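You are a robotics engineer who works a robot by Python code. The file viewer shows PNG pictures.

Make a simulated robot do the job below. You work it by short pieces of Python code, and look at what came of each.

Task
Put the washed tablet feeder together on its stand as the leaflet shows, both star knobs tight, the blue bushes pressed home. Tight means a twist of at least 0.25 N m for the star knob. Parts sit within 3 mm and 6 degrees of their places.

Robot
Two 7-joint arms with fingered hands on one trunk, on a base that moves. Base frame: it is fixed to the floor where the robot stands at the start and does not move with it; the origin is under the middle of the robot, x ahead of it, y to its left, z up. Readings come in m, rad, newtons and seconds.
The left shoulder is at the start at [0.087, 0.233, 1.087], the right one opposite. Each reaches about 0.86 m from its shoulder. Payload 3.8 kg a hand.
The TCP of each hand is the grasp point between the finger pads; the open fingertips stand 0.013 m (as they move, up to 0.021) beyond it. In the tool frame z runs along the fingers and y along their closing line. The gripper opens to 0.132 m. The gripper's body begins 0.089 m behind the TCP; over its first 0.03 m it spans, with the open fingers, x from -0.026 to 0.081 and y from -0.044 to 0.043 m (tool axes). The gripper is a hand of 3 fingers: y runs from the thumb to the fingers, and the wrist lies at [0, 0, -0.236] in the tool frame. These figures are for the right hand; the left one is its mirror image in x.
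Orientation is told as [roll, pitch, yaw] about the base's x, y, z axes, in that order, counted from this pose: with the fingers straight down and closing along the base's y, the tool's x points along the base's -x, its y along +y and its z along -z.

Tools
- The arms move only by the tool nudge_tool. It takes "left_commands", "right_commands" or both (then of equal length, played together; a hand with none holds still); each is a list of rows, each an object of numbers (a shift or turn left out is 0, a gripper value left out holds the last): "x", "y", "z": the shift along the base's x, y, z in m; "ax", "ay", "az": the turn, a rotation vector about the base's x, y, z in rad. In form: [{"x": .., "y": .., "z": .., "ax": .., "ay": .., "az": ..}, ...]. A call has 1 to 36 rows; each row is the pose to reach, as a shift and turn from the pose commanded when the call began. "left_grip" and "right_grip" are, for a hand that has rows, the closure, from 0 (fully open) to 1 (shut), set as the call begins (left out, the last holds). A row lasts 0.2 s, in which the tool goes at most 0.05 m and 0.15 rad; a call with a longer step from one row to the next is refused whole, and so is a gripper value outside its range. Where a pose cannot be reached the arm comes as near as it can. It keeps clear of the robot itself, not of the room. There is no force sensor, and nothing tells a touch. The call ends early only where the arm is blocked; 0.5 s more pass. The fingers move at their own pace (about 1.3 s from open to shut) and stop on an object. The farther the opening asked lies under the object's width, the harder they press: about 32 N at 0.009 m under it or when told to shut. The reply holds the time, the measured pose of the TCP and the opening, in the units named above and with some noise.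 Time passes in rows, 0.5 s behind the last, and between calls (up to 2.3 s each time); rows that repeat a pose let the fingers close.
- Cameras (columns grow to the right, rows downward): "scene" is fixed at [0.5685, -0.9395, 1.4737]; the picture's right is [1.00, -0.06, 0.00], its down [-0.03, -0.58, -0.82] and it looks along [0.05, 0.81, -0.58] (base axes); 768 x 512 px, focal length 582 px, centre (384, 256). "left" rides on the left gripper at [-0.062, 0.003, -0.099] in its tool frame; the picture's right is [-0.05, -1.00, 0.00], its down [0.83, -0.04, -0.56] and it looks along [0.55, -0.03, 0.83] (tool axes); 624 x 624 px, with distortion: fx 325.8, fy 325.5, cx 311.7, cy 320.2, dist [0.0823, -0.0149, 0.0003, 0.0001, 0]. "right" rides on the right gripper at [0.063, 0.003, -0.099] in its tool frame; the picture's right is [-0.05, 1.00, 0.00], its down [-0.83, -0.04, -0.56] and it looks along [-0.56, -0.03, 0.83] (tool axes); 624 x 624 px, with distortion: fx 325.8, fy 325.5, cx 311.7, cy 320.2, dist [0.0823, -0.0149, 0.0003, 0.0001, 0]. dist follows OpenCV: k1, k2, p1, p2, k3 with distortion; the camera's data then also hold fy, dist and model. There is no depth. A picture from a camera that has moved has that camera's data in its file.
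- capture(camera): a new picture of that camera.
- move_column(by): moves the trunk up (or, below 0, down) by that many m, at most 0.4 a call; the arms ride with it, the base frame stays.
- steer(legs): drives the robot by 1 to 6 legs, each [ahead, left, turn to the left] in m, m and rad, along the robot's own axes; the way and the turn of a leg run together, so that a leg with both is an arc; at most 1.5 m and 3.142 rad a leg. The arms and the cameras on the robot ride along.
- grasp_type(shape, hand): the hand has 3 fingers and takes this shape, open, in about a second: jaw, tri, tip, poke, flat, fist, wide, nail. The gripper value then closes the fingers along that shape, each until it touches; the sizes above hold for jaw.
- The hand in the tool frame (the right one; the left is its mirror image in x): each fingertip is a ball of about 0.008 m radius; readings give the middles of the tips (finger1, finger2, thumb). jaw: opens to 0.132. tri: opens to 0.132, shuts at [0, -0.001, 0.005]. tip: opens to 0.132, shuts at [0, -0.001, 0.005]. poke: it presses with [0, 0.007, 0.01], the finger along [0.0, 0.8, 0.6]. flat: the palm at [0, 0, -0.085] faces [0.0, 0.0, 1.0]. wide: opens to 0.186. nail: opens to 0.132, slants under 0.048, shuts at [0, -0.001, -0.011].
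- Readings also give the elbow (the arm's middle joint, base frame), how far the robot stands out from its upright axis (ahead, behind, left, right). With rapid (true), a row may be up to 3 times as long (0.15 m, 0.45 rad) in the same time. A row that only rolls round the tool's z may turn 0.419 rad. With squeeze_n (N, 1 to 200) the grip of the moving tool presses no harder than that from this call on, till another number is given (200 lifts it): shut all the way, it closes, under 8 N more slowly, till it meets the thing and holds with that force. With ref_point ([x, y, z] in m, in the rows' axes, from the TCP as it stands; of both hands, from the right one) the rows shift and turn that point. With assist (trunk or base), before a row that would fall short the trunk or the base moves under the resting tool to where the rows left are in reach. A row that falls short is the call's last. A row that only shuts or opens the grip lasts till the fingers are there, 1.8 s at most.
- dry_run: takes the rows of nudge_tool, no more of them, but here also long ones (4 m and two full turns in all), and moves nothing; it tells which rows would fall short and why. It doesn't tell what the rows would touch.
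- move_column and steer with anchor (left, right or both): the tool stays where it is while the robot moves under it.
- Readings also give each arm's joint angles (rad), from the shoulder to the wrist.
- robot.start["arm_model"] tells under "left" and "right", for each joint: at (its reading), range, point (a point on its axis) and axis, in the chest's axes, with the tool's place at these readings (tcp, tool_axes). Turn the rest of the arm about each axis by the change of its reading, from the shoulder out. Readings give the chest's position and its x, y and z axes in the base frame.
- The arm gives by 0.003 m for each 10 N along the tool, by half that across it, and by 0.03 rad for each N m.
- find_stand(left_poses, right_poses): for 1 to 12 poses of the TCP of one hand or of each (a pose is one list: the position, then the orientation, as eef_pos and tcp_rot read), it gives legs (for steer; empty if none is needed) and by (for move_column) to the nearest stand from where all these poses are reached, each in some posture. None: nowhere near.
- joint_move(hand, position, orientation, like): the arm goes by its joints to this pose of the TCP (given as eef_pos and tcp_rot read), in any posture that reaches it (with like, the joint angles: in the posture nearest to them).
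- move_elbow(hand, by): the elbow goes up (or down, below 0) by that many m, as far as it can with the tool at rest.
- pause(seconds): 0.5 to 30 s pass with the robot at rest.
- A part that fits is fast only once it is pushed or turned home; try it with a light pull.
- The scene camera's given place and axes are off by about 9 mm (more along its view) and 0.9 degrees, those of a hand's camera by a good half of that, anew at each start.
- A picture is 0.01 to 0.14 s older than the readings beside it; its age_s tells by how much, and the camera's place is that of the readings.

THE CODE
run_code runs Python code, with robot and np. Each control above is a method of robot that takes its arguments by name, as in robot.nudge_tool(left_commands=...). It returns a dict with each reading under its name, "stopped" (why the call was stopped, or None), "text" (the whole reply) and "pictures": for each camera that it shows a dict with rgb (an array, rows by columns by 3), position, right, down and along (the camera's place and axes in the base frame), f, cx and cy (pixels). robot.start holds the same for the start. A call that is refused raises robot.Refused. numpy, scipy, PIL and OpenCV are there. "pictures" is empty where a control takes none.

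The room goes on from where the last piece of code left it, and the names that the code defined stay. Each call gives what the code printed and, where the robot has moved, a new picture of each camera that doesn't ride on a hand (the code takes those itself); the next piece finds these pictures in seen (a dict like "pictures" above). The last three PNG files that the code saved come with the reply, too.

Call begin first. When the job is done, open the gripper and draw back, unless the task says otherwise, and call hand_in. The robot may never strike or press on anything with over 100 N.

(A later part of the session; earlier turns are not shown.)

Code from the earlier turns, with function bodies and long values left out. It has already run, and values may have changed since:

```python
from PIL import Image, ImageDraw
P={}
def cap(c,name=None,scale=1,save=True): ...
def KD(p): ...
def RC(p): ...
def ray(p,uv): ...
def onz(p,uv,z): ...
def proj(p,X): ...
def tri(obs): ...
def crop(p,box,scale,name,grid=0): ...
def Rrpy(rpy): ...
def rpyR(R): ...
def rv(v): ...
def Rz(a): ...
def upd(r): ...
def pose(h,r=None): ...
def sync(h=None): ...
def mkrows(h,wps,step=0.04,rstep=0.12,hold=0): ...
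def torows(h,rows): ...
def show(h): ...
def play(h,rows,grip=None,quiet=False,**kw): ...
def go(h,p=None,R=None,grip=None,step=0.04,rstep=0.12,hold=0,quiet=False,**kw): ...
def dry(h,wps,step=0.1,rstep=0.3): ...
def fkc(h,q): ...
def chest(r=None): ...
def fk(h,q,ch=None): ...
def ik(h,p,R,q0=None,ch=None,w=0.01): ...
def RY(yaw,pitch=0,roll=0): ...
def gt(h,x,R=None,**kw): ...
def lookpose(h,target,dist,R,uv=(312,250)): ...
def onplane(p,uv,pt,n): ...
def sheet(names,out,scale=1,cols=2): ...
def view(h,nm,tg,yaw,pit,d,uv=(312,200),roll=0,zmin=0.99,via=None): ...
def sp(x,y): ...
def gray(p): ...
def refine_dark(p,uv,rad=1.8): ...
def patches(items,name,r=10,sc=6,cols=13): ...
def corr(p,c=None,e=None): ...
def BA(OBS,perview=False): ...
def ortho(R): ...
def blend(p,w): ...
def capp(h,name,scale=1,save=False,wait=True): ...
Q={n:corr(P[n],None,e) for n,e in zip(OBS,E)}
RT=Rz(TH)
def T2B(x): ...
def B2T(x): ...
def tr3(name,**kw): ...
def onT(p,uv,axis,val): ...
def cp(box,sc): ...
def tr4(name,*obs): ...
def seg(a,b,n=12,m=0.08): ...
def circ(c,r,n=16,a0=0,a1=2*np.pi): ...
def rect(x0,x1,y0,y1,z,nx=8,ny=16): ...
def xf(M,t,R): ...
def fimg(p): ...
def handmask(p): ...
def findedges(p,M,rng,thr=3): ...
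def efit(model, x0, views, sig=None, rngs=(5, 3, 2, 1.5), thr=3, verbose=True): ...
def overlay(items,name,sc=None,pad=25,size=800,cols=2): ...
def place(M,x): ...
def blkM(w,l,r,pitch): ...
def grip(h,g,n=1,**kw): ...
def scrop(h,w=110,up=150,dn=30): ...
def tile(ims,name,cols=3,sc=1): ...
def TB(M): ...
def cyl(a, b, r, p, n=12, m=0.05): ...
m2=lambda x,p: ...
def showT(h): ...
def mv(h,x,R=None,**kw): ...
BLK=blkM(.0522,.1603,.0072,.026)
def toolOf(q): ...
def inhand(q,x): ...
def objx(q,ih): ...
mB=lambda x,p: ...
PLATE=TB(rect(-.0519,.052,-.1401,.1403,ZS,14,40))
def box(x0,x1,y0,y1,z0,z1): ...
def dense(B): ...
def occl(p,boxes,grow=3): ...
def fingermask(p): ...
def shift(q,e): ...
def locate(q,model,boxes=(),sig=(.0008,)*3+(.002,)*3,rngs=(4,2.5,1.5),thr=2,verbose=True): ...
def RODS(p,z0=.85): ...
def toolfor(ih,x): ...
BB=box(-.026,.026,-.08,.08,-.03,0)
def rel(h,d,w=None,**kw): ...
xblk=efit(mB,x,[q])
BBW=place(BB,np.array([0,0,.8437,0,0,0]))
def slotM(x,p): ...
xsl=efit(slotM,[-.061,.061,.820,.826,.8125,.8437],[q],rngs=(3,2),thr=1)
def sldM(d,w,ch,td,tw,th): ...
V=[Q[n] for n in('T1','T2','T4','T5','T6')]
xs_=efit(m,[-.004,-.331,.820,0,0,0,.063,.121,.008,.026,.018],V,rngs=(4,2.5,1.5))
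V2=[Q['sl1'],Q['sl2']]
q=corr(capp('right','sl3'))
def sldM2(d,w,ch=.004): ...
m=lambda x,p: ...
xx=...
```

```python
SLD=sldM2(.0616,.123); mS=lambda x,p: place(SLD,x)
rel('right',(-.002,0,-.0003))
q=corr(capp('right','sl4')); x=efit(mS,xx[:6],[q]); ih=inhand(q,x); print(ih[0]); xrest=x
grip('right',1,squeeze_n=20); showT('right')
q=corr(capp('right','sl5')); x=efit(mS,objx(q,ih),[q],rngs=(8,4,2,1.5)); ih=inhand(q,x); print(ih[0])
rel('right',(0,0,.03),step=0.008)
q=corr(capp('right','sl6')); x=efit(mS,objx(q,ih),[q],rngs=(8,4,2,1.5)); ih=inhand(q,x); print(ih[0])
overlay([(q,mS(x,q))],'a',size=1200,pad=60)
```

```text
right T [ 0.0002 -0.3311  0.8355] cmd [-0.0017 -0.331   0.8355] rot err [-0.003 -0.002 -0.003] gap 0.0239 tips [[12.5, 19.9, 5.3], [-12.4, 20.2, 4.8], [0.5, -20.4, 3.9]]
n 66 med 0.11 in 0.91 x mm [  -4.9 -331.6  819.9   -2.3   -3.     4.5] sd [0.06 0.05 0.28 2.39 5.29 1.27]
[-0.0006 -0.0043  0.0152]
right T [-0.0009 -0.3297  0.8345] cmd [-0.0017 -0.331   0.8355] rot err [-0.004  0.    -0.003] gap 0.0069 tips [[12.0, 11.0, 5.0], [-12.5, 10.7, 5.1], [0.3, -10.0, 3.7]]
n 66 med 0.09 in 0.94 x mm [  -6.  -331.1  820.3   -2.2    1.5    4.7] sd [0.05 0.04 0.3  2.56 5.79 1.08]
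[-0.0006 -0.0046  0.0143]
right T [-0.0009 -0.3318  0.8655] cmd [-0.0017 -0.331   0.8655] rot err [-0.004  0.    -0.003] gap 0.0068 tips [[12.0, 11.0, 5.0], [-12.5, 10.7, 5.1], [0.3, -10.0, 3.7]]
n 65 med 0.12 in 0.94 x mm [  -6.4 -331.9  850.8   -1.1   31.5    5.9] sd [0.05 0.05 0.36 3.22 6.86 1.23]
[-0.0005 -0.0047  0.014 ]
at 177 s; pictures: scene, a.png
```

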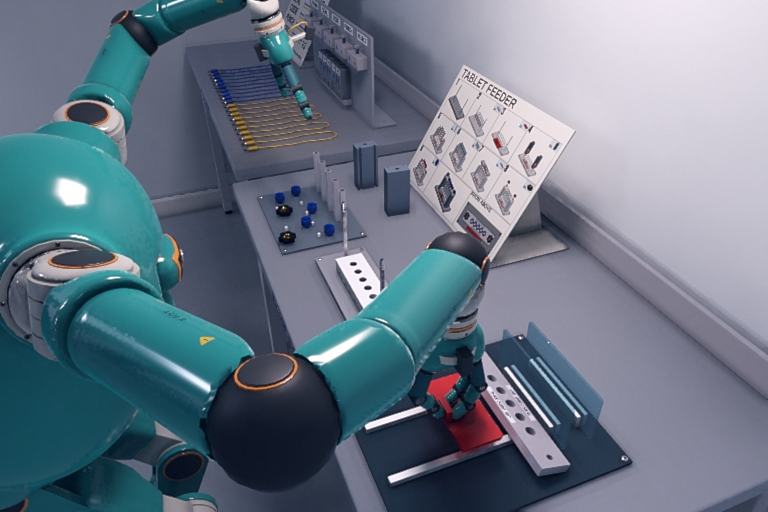

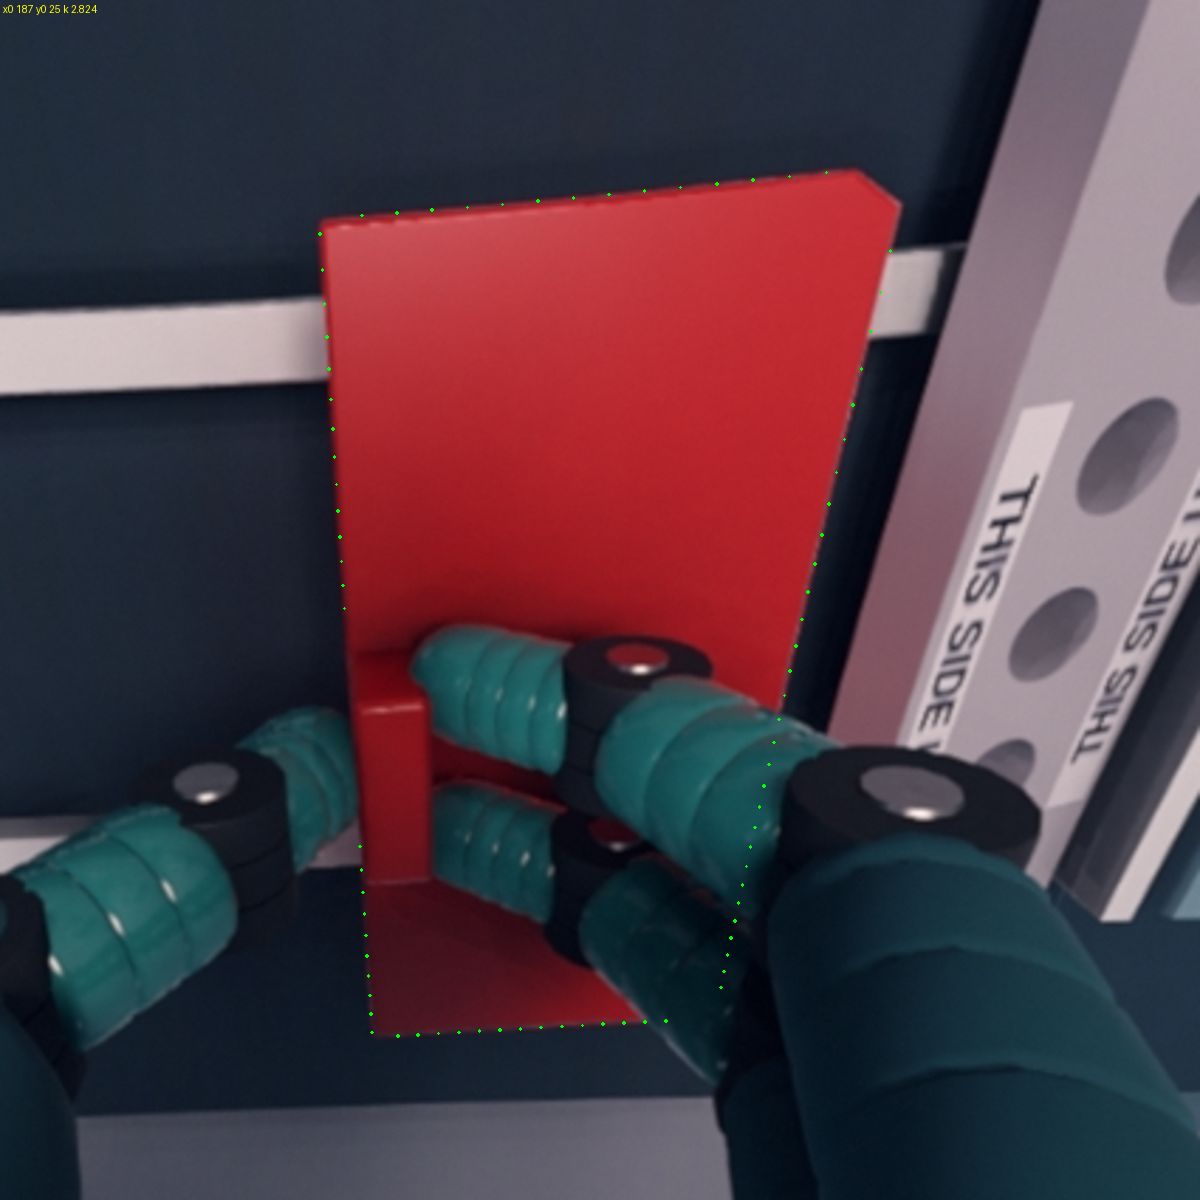

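```python
XBLK=np.array([-.0003,.0002,.8436,0,0,0.001]); BLKW=place(BLK,XBLK); BBW=place(BB,XBLK)
SB=box(0,.0616,-.0615,.0615,-.005,0)
def visible(p,M,boxes):
    m=occl(p,boxes,2); uv=np.round(proj(p,M[:,:3])).astype(int); H,W=m.shape; ok=(uv[:,0]>=0)&(uv[:,0]<W)&(uv[:,1]>=0)&(uv[:,1]<H)&((M[:,:3]-p['position'])@p['along']>0.02)
    ok[ok]=~m[uv[ok,1],uv[ok,0]]; return M[ok]
tp,tR=toolfor(ih,np.array([-.094,0,.8256,0,0,0])); print(tp)
rel('right',(0,0,.035)); mv('right',(tp[0]-.005,-0.25,0.90),tR); mv('right',(tp[0]-.005,tp[1],0.90)); mv('right',(tp[0],tp[1],tp[2]+.012),step=0.015); mv('right',tp,step=0.004)
def meas_slide(name,hide=0):
    global ih
    q=corr(capp('right',name)); x=objx(q,ih)
    M=SLD[SLD[:,0]<.0616-hide+1e-6] if hide else SLD
    x=efit(lambda x,p:place(M,x),x,[q],rngs=(5,3,1.5)); ih=inhand(q,x)
    q=locate(q,lambda p:np.vstack([visible(p,PLATE,[BBW,place(SB,x)]),RODS(p),BLKW])); x=objx(q,ih); Q[name]=q
    L=B2T(place(np.array([[.0616,-.0615,0,0,0,0],[.0616,.0615,0,0,0,0],[0,0,0,0,0,0]]),x)[:,:3]); print('ih',ih[0],'x',np.round(x*1000,1),'\nlead R,L, front',np.round(L*1000,1).tolist())
    overlay([(q,np.vstack([mS(x,q),locate.M]))],'a',size=1300); return x
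x=meas_slide('sl7')
```

```text
[-0.0897  0.0005  0.8397]
right T [-0.0027 -0.3297  0.8982] cmd [-0.0017 -0.331   0.9005] rot err [ 0.     0.001 -0.003] gap 0.0068 tips [[12.0, 11.0, 5.0], [-12.5, 10.7, 5.1], [0.3, -10.0, 3.7]]
right T [-0.0929 -0.2518  0.898 ] cmd [-0.0947 -0.25    0.9   ] rot err [-0.003 -0.001 -0.002] gap 0.0068 tips [[12.0, 11.0, 5.0], [-12.5, 10.7, 5.1], [0.3, -10.0, 3.7]]
right T [-0.0943  0.0009  0.8994] cmd [-0.0947  0.0005  0.9   ] rot err [-0.004  0.001 -0.003] gap 0.0068 tips [[12.0, 11.0, 5.0], [-12.5, 10.7, 5.1], [0.3, -10.0, 3.7]]
right T [-0.0889  0.0009  0.852 ] cmd [-0.0897  0.0005  0.8517] rot err [-0.002 -0.001 -0.003] gap 0.0068 tips [[12.0, 11.0, 5.0], [-12.5, 10.7, 5.1], [0.3, -10.0, 3.7]]
right T [-0.0899  0.0003  0.8396] cmd [-0.0897  0.0005  0.8397] rot err [-0.001 -0.     0.   ] gap 0.0068 tips [[12.0, 11.0, 5.0], [-12.5, 10.7, 5.1], [0.3, -10.0, 3.7]]
n 60 med 0.19 in 0.77 x mm [ -93.7   -0.3  816.9   -4.5 -160.9   -1.1] sd [ 0.06  0.05  0.71  5.37 20.65  1.04]
loc n 61 med 0.11 e [-0.1 -0.  -0.1 -0.2 -0.2 -0.5] sd [0.22 0.19 0.23 1.22 1.64 0.94]
ih [-0.001  -0.0049  0.0225] x [ -93.7   -0.3  816.8   -4.7 -161.1   -1.6] 
lead R,L, front [[-33.1, -61.9, 826.9], [-32.8, 61.1, 826.4], [-93.7, -0.3, 816.8]]
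at 183 s; pictures: scene, a.png
```

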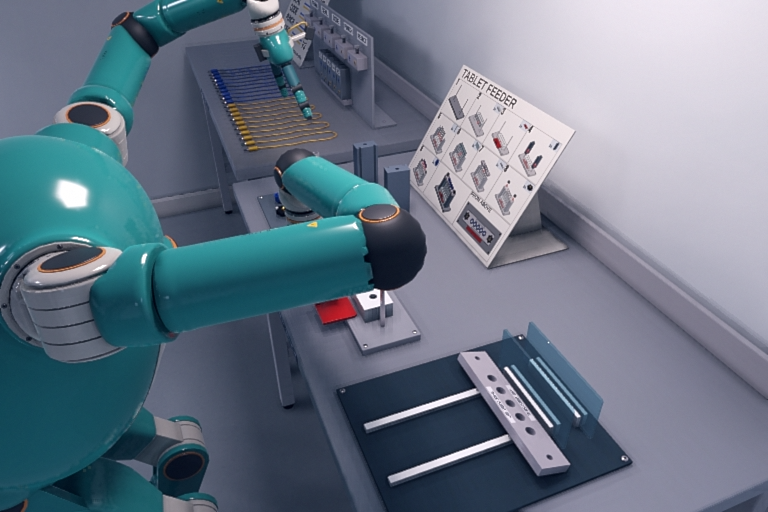

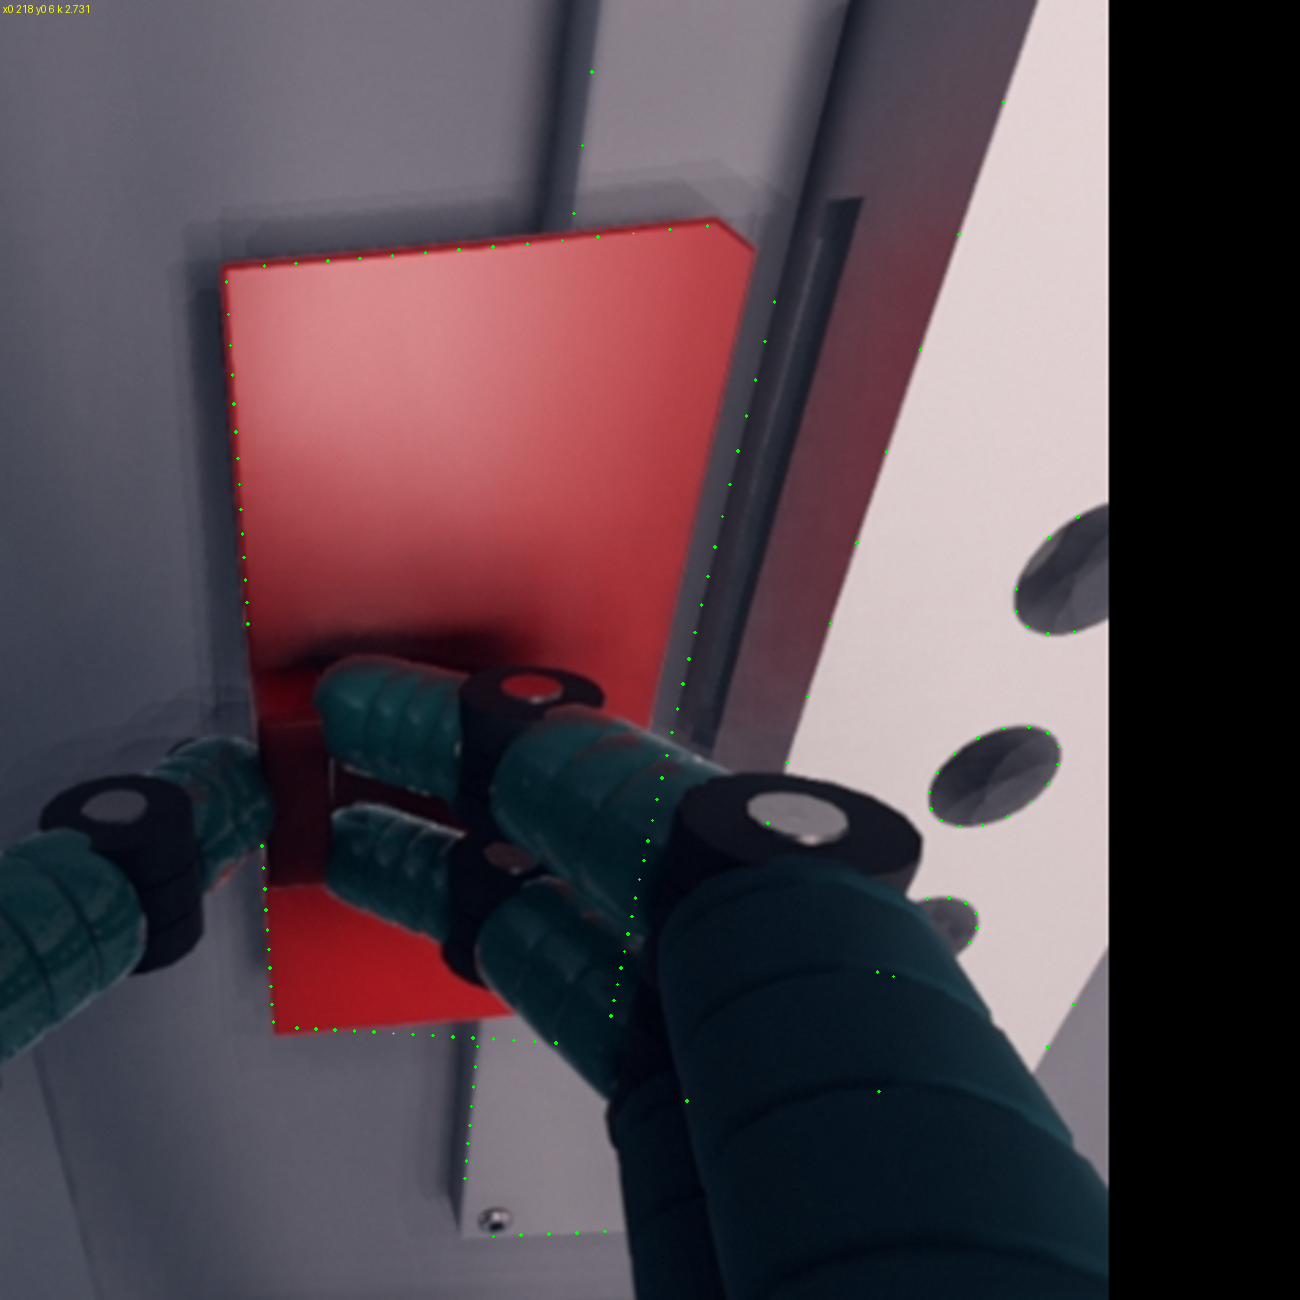

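```python
def redview(q):
    q2=dict(q); f=fimg(q); r=np.clip((f[0]-f[1])/(f[0]+f[1]+20)*600,0,90); q2['_m']=handmask(q); q2['_f']=np.stack([r,r,r]); return q2
ih_s=inhand(corr(P['sl6']),np.array([-6.4,-331.9,850.8,-1.1,31.5,5.9])/1000)
for n in('sl4','sl6'):
    q=corr(P[n]); x=efit(mS,objx(q,ih_s),[redview(q)],rngs=(8,4,2,1.5))
q=Q['sl7']; x0=objx(q,ih_s); x0[4]+=0.1
x=efit(mS,x0,[redview(q)],rngs=(8,4,2,1.5),sig=[.002,.002,.002,.02,.1,.02]); ih=inhand(q,x); print(ih[0])
def leads(x): return np.round(B2T(place(np.array([[.0616,-.0615,0,0,0,0],[.0616,.0615,0,0,0,0],[0,0,0,0,0,0]]),x)[:,:3])*1000,1).tolist()
print(leads(x))
overlay([(q,mS(x,q))],'a',size=1100,pad=60)
upd(robot.pause(seconds=3)); q=corr(capp('right','sl8')); x=efit(mS,x,[redview(q)],rngs=(8,4,2,1.5)); print(leads(x))
```

```text
n 67 med 0.19 in 0.82 x mm [  -5.6 -331.2  821.7    9.1   -8.5    4.5] sd [0.06 0.04 0.28 2.56 5.52 1.15]
n 65 med 0.14 in 0.85 x mm [  -7.  -331.5  851.9    6.5   12.6    8. ] sd [0.06 0.04 0.38 3.07 7.74 1.08]
n 66 med 0.15 in 0.95 x mm [-94.7   0.7 822.4  11.4  21.8   1.7] sd [0.06 0.05 0.39 3.64 7.86 1.18]
[-0.0001 -0.0057  0.0168]
[[-33.1, -60.7, 820.4], [-33.2, 62.3, 821.8], [-94.7, 0.7, 822.4]]
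n 66 med 0.13 in 0.97 x mm [-94.7   0.7 822.5  11.5  19.8  -0.5] sd [0.05 0.04 0.38 3.57 7.73 1.05]
[[-33.2, -60.8, 820.6], [-33.1, 62.2, 822.0], [-94.7, 0.7, 822.5]]
at 187 s; pictures: scene, a.png
```

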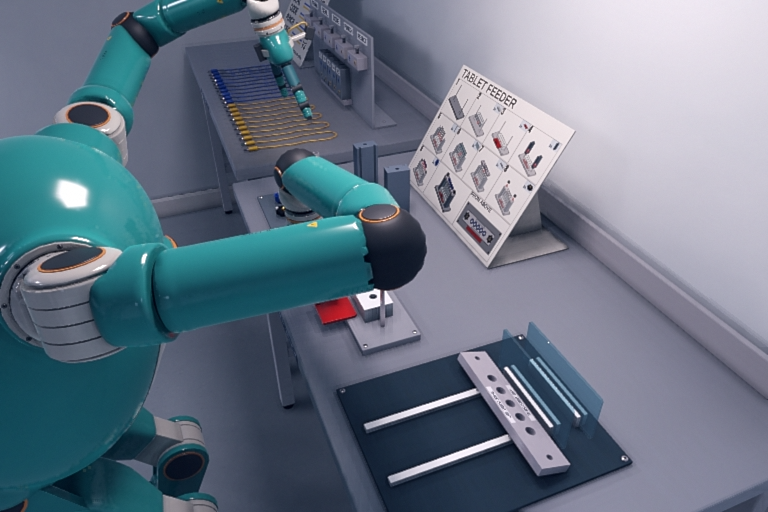

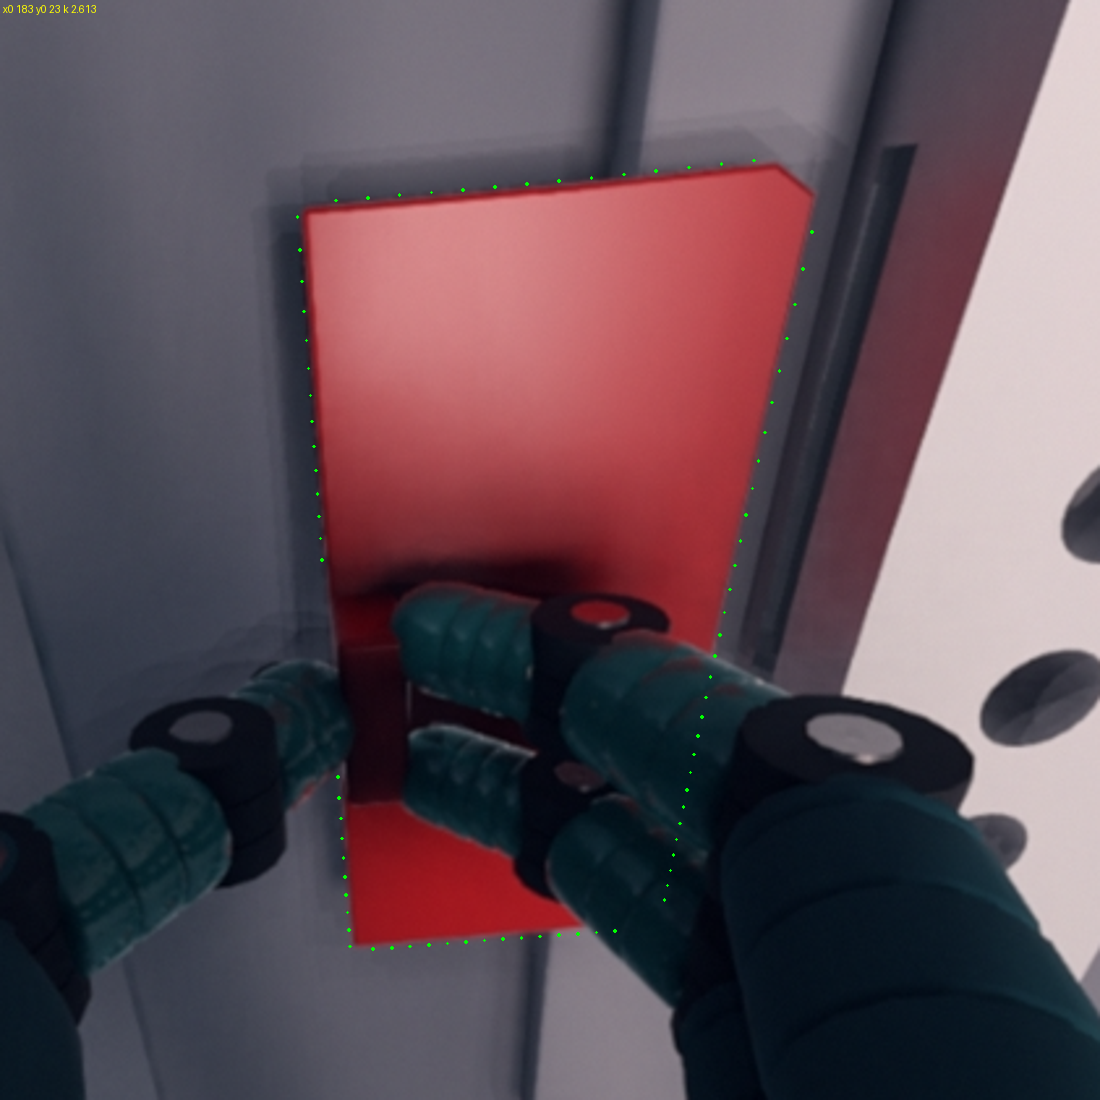

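```python
q=locate(q,lambda p:np.vstack([visible(p,PLATE,[BBW,place(SB,x)]),RODS(p),BLKW]))
x0=x.copy(); x0[2]-=.002; x0[0]+=.0006
x=efit(mS,x0,[q],rngs=(3,2,1.5),sig=[.002,.002,.003,.02,.1,.02]); print(leads(x)); ih=inhand(q,x); print(ih[0]); showT('right')
overlay([(q,mS(x,q))],'a',size=1100,pad=60)
tile([Image.fromarray(P[n]['rgb']).crop((250,200,450,380)) for n in('sl5','sl6','sl7','sl8')],'b',2,4)
```

```text
loc n 62 med 0.1 e [-0.1 -0.  -0.1 -0.2 -0.2  0. ] sd [0.21 0.19 0.23 1.2  1.62 0.91]
n 66 med 0.13 in 0.89 x mm [-93.8   0.3 820.   -1.6  33.   -4.5] sd [0.05 0.05 0.34 3.23 6.37 1.01]
[[-32.5, -61.4, 818.1], [-31.9, 61.6, 817.9], [-93.8, 0.3, 820.0]]
[-0.0003 -0.0049  0.0192]
right T [-0.0898  0.0003  0.8399] cmd [-0.0897  0.0005  0.8397] rot err [-0.001 -0.001 -0.002] gap 0.0067 tips [[12.0, 11.0, 5.0], [-12.5, 10.7, 5.1], [0.3, -10.0, 3.7]]
at 187 s; pictures: a.png, b.png
```

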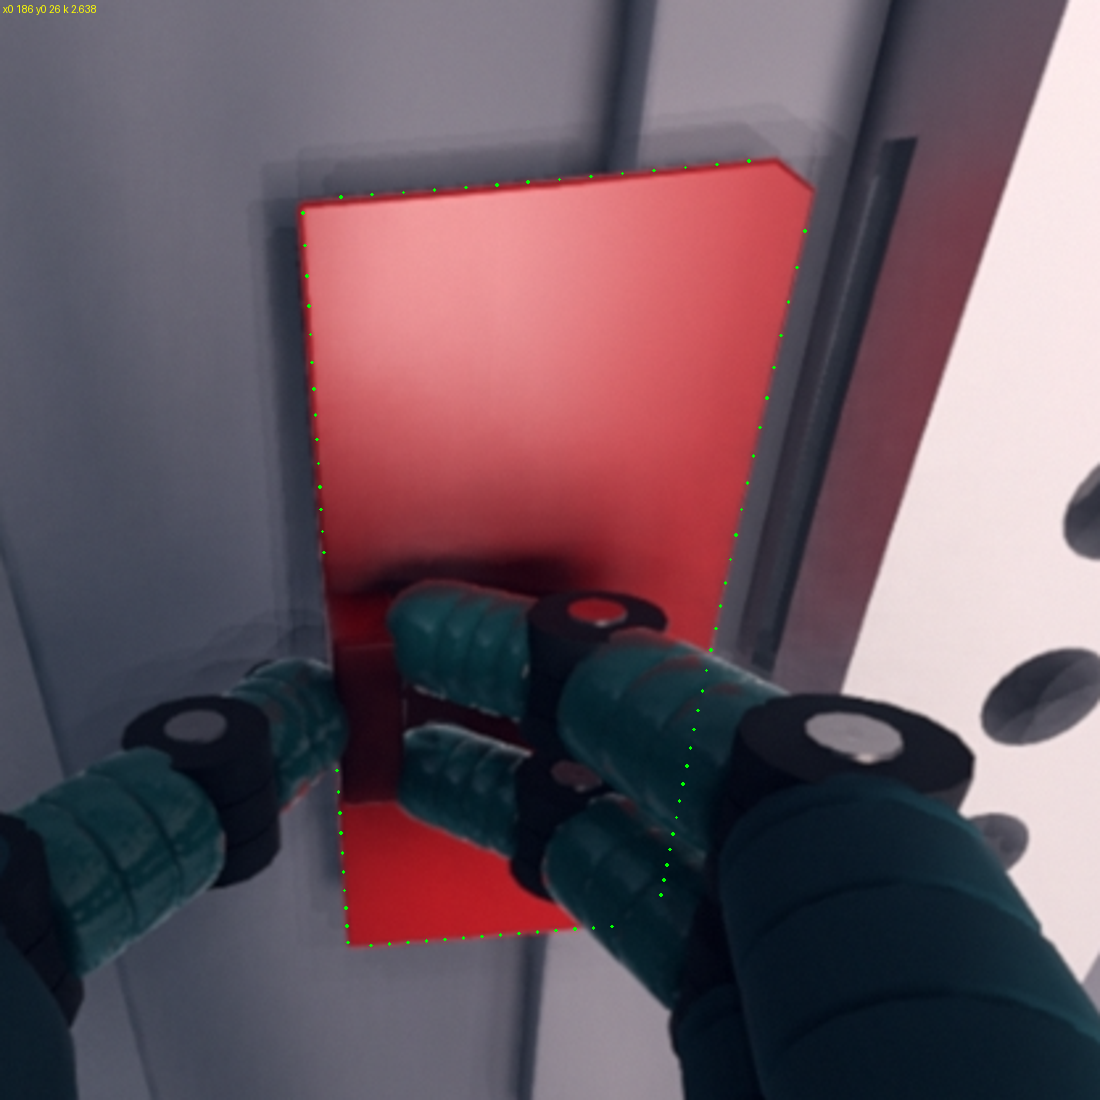

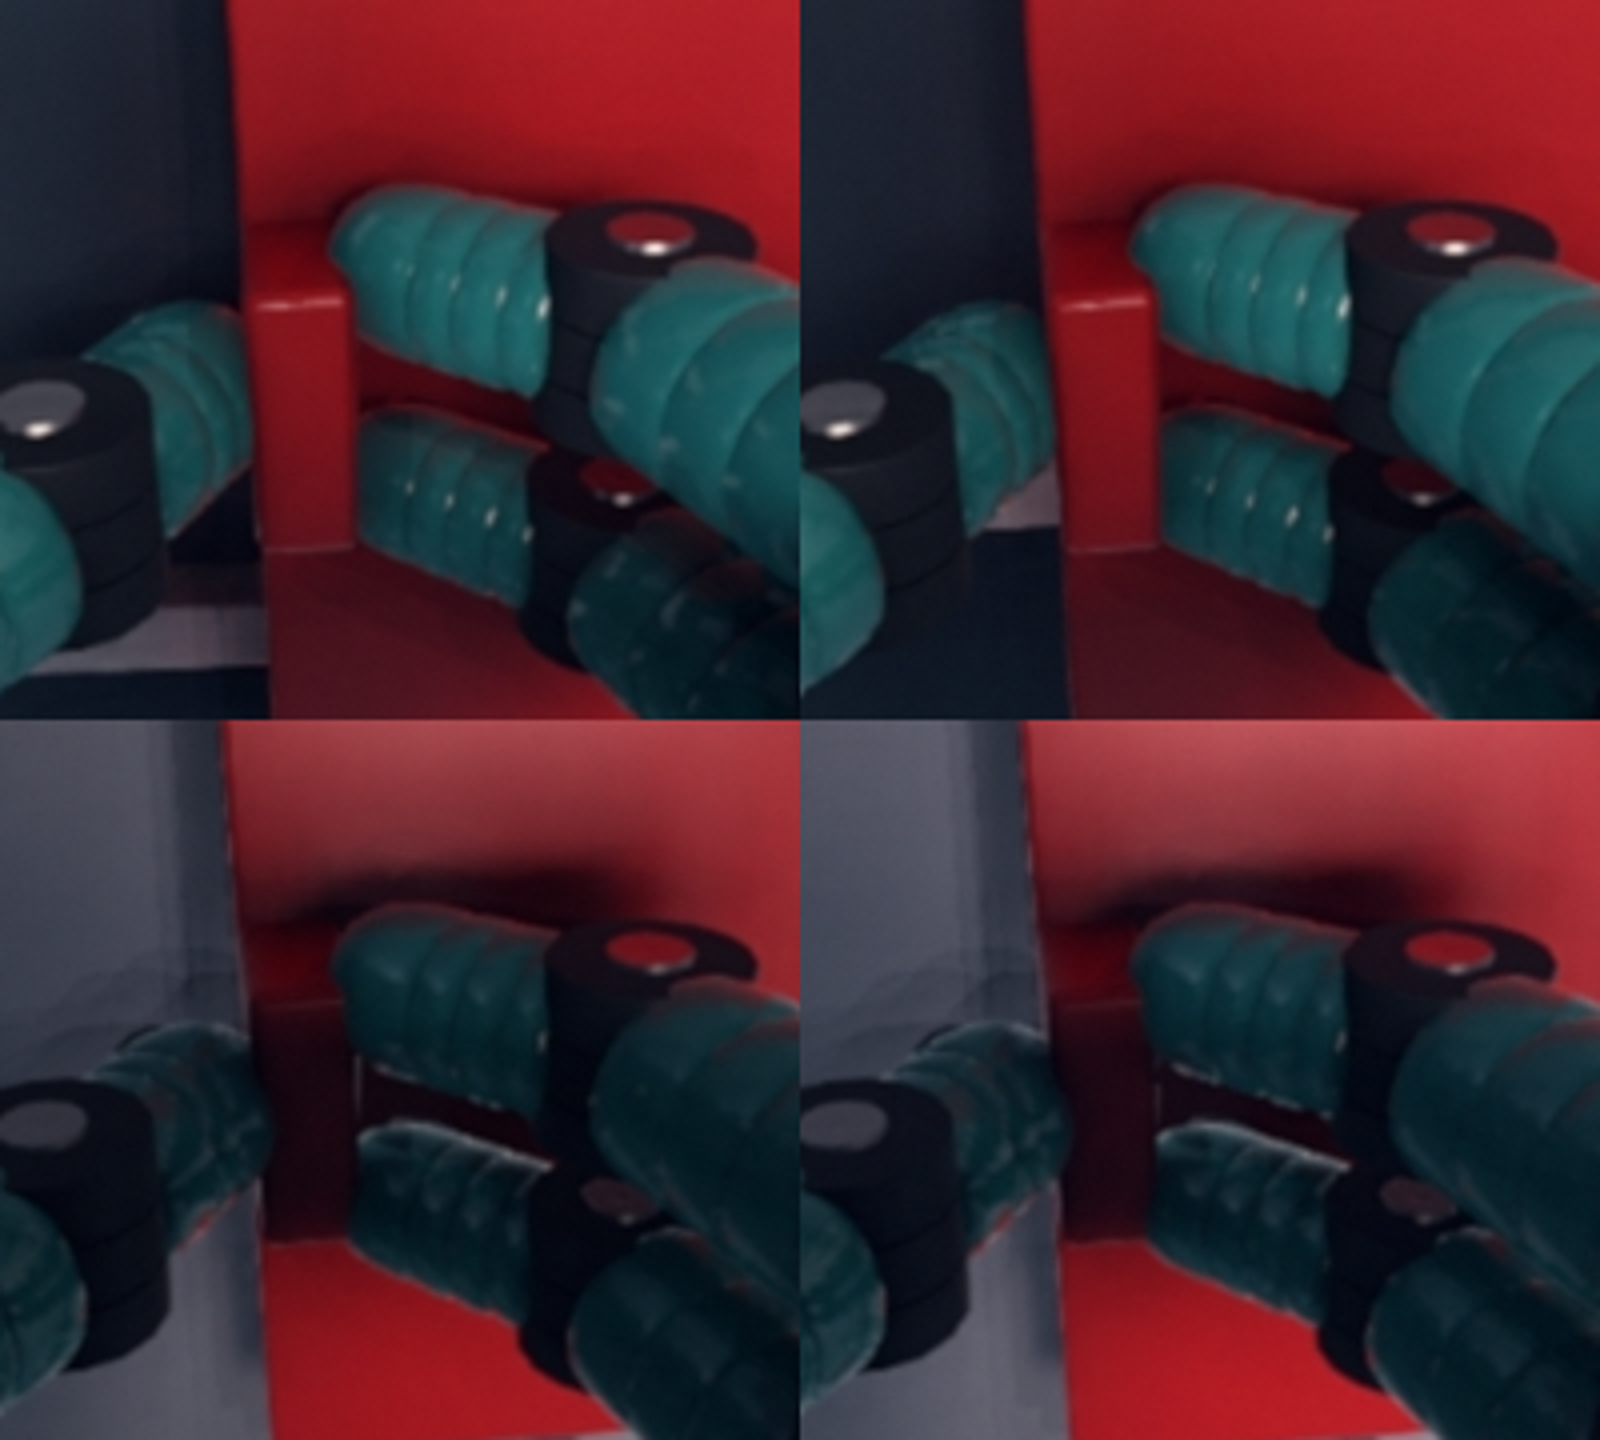

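```python
def leanx(a):
    w=np.array([0,a,0]); return np.r_[np.array([-.0519,0.0003,.8128])-rv(w)@np.array([.042,0,-.005]),w]
wps=[]
for a in np.linspace(0,-.285,10):
    tp,tR=toolfor(ih,leanx(a)); wps.append((T2B(tp),tR))
print(dry('right',wps)[:100])
play('right',mkrows('right',wps,step=0.003,rstep=0.035))
q=corr(capp('right','sl9')); x=efit(mS,objx(q,ih),[q],rngs=(5,3,1.5),sig=[.002,.002,.003,.02,.1,.02]); print(leads(x)); ih=inhand(q,x); print(ih[0])
overlay([(q,mS(x,q))],'a',size=1100,pad=60)
```

```text
every row is in reach
right fingertips at the last pose, as now bent (base frame): [[0.499, -0.113, 
right t 189.4 p [ 0.4902 -0.127   0.8239] rpy [ 0.347  0.003 -1.268] err mm [-0.7  0.7 -1.6] rot [-0.001  0.001  0.003] gap 0.0067 q [2.093, 0.698, -1.548, 2.293, 1.225, -1.491, 2.105]
n 66 med 0.1 in 1.0 x mm [ -93.3    0.1  804.7   -6.2 -327.6    2.3] sd [0.13 0.04 0.39 4.   8.79 1.16]
[[-34.9, -61.2, 824.9], [-35.1, 61.8, 824.1], [-93.3, 0.1, 804.7]]
[-0.0013 -0.0048  0.0201]
at 190 s; pictures: scene, a.png
```

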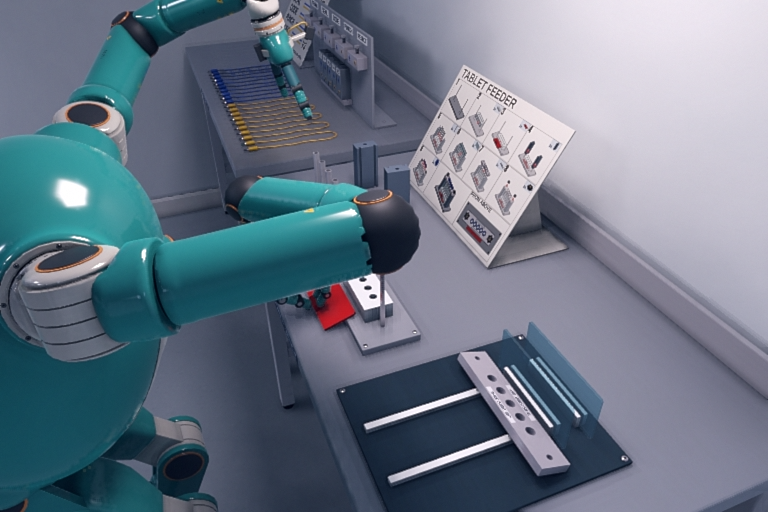

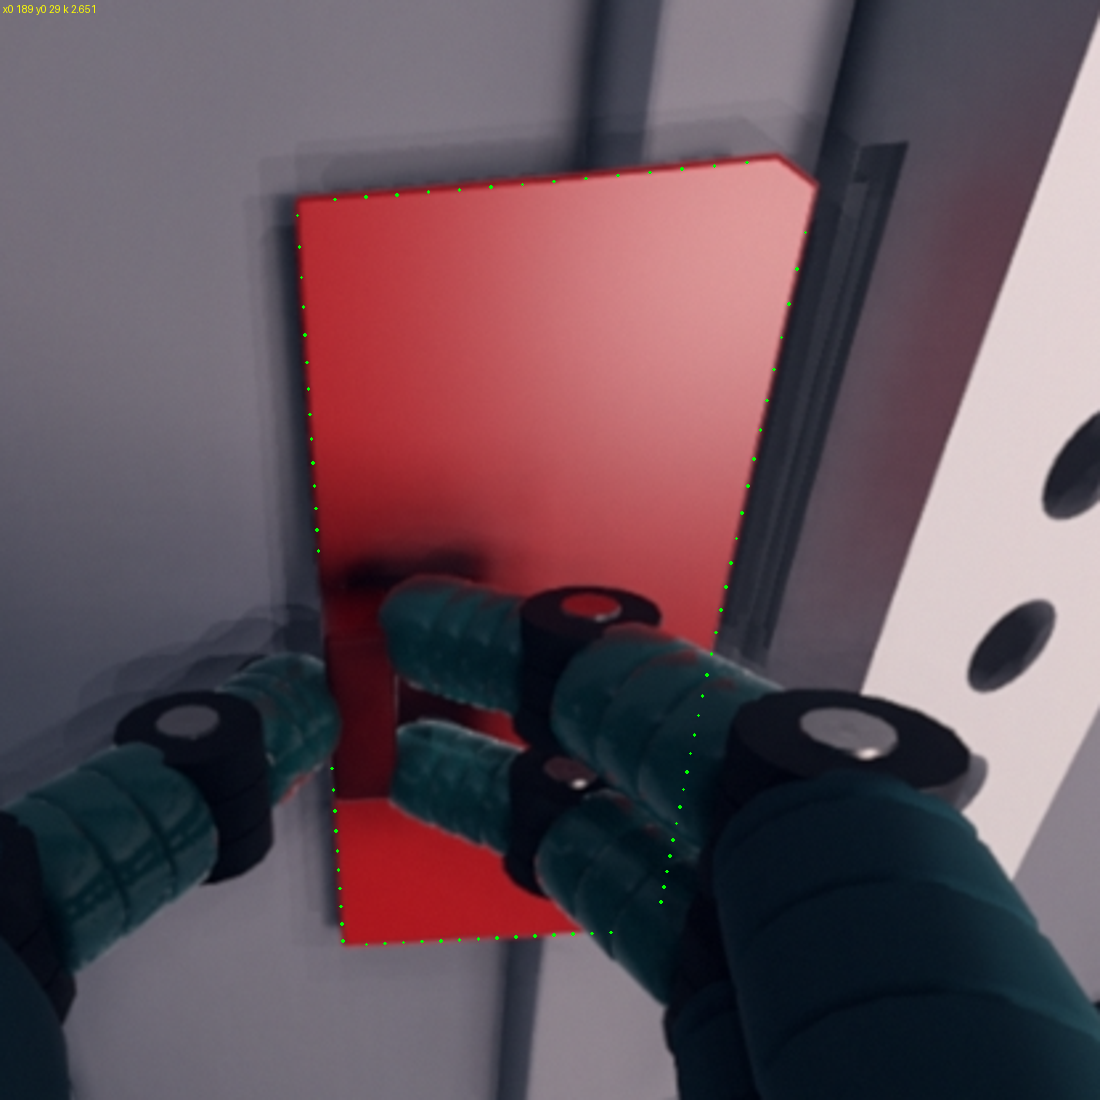

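```python
grip('right',0.84); showT('right')
q=corr(capp('right','sl10')); x=efit(mS,x,[q],rngs=(8,4,2,1.5),sig=[.004,.002,.003,.02,.1,.02]); print(leads(x))
Rrel=RY(-90).T@RT@rv([0,.07,0]); iht=(np.array([0,-.0046,.0138]),Rrel)
xg=x.copy(); xg[3]=0; tp,tR=toolfor(iht,xg); print(tp)
mv('right',tp,tR,step=0.002,rstep=0.03)
q=corr(capp('right','sl11')); x=efit(mS,x,[q],rngs=(8,4,2,1.5),sig=[.004,.002,.003,.02,.1,.02]); ih=inhand(q,x); print(ih[0])
overlay([(q,mS(x,q))],'a',size=1100,pad=60)
```

```text
right T [-0.096   0.0014  0.8239] cmd [-0.0955  0.0006  0.8255] rot err [-0.     0.001  0.003] gap 0.0204 tips [[11.8, 18.7, 4.7], [-11.3, 17.4, 4.8], [0.0, -18.8, 4.0]]
n 67 med 0.09 in 0.91 x mm [ -93.4    0.1  804.2   -3.4 -337.9    2.8] sd [0.1  0.04 0.27 2.48 5.92 0.99]
[[-35.1, -61.2, 824.8], [-35.4, 61.8, 824.4], [-93.4, 0.1, 804.2]]
[-0.0946  0.0001  0.8187]
right T [-0.0955  0.0005  0.8196] cmd [-0.0946  0.0001  0.8187] rot err [ 0.001  0.001 -0.003] gap 0.0212 tips [[11.8, 18.7, 4.7], [-11.3, 17.4, 4.8], [0.1, -17.3, 3.6]]
n 66 med 0.11 in 0.95 x mm [ -93.     0.1  803.1   -3.  -338.5    3.2] sd [0.13 0.04 0.31 3.14 6.51 1.12]
[-0.0004 -0.0044  0.0157]
at 194 s; pictures: scene, a.png
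```

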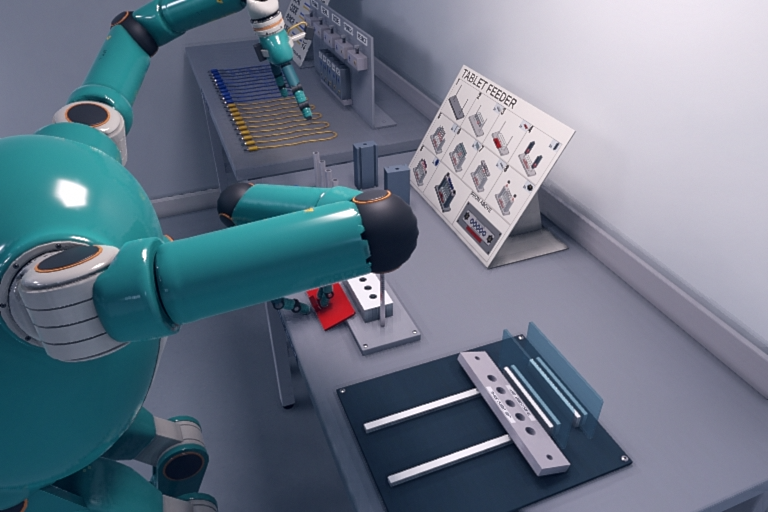

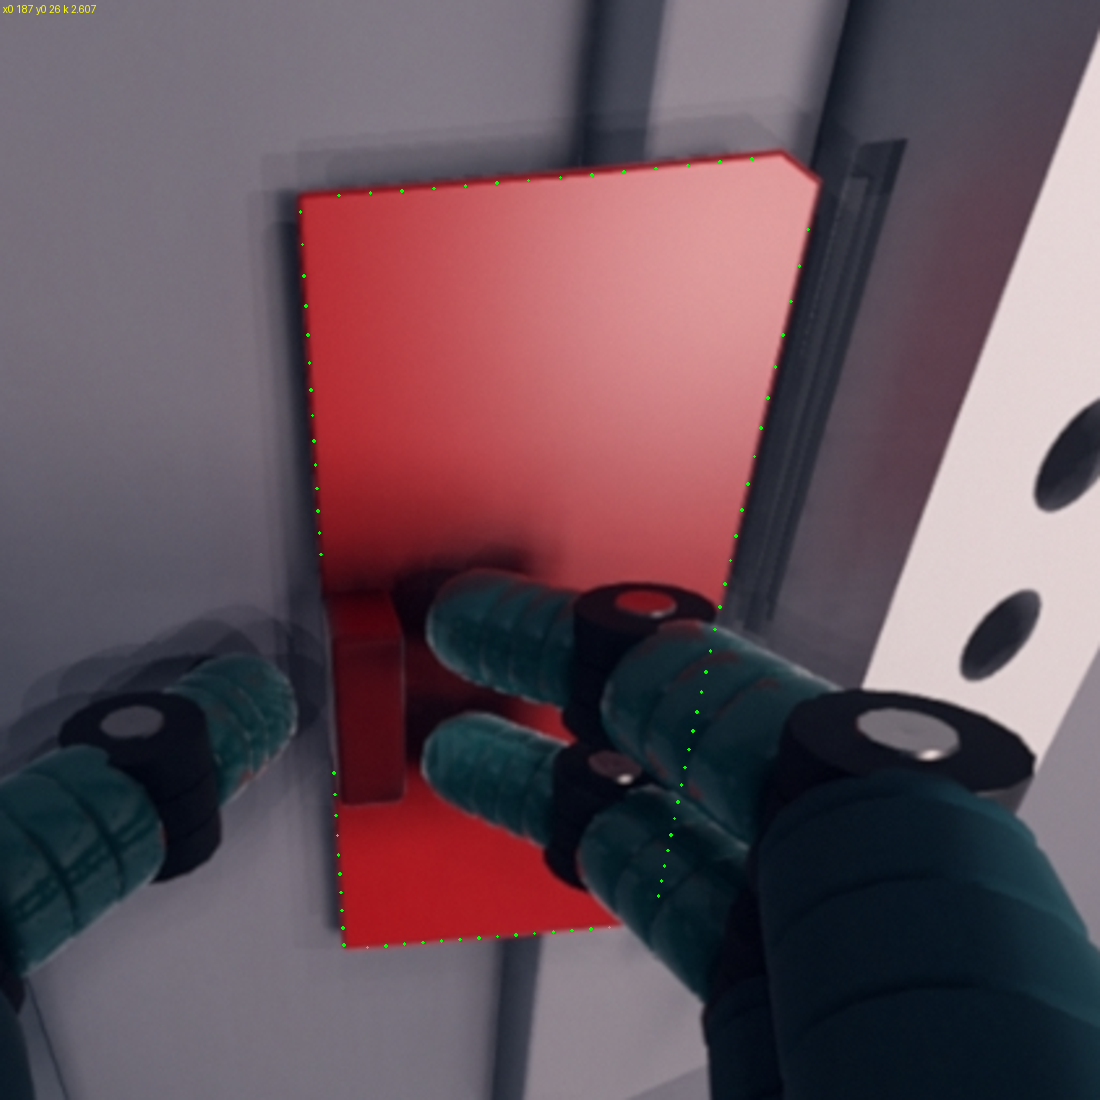

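```python
rel('right',(0.0003,-0.0003,-.001))
grip('right',1,squeeze_n=200); showT('right')
q=corr(capp('right','sl12')); x=efit(mS,x,[q],rngs=(8,4,2,1.5),sig=[.004,.002,.003,.02,.1,.02]); ih=inhand(q,x); print(ih[0])
wps=[]
for xx in (leanx(-.2)+[0,0,.002,0,0,0],leanx(-.1)+[0,0,.004,0,0,0],np.array([-.093,0,.8256,0,0,0])):
    tp,tR=toolfor(ih,xx); wps.append((T2B(tp),tR))
play('right',mkrows('right',wps,step=0.004,rstep=0.05))
def meas_slide(name,hide=0,ov=True):
    global ih
    q=corr(capp('right',name)); x=objx(q,ih)
    M=SLD[SLD[:,0]<.0616-hide+1e-6] if hide else SLD
    x=efit(lambda x,p:place(M,x),x,[q],rngs=(7,4,2,1.5),sig=[.002,.002,.003,.02,.05,.02]); ih=inhand(q,x)
    q=locate(q,lambda p:np.vstack([visible(p,PLATE,[BBW,place(SB,x)]),RODS(p),BLKW])); x=objx(q,ih); Q[name]=q
    print('ih',ih[0],'x',np.round(x*1000,1),'\nlead R,L, front',leads(x))
    if ov: overlay([(q,np.vstack([mS(x,q),locate.M]))],'a',size=1300)
    return x
x=meas_slide('sl13')
```

```text
right T [-0.0955  0.0008  0.8199] cmd [-0.0943 -0.0002  0.8177] rot err [ 0.003  0.002 -0.004] gap 0.0204 tips [[11.8, 18.7, 4.7], [-11.3, 17.4, 4.8], [0.1, -17.8, 3.8]]
right T [-0.0941 -0.0011  0.8195] cmd [-0.0943 -0.0002  0.8177] rot err [-0.001 -0.003 -0.003] gap 0.0071 tips [[12.6, 10.7, 4.1], [-12.5, 11.2, 4.1], [0.0, -8.6, 3.1]]
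n 66 med 0.1 in 0.97 x mm [ -93.    -0.   803.5   -9.1 -348.     0.7] sd [0.14 0.04 0.34 3.6  7.15 1.24]
[ 0.0003 -0.0044  0.0148]
right t 198.3 p [ 0.4977 -0.1269  0.8394] rpy [ 0.06   0.007 -1.268] err mm [ 0.8 -0.  -1.2] rot [-0.003  0.002  0.001] gap 0.0072 q [2.051, 0.78, -1.452, 2.103, 1.557, -1.41, 1.782]
n 67 med 0.19 in 0.94 x mm [-92.6  -0.5 824.7  -2.4  24.8  -2.7] sd [0.05 0.06 0.43 4.5  8.16 1.19]
loc n 60 med 0.12 e [-0.9 -0.3 -0.8  0.3 -0.2  0.8] sd [0.22 0.2  0.24 1.24 1.66 1.  ]
ih [ 0.0003 -0.0043  0.0146] x [-93.3  -0.8 823.9  -2.1  24.6  -1.9] 
lead R,L, front [[-31.9, -62.4, 822.5], [-31.6, 60.6, 822.2], [-93.3, -0.8, 823.9]]
at 199 s; pictures: scene, a.png
```

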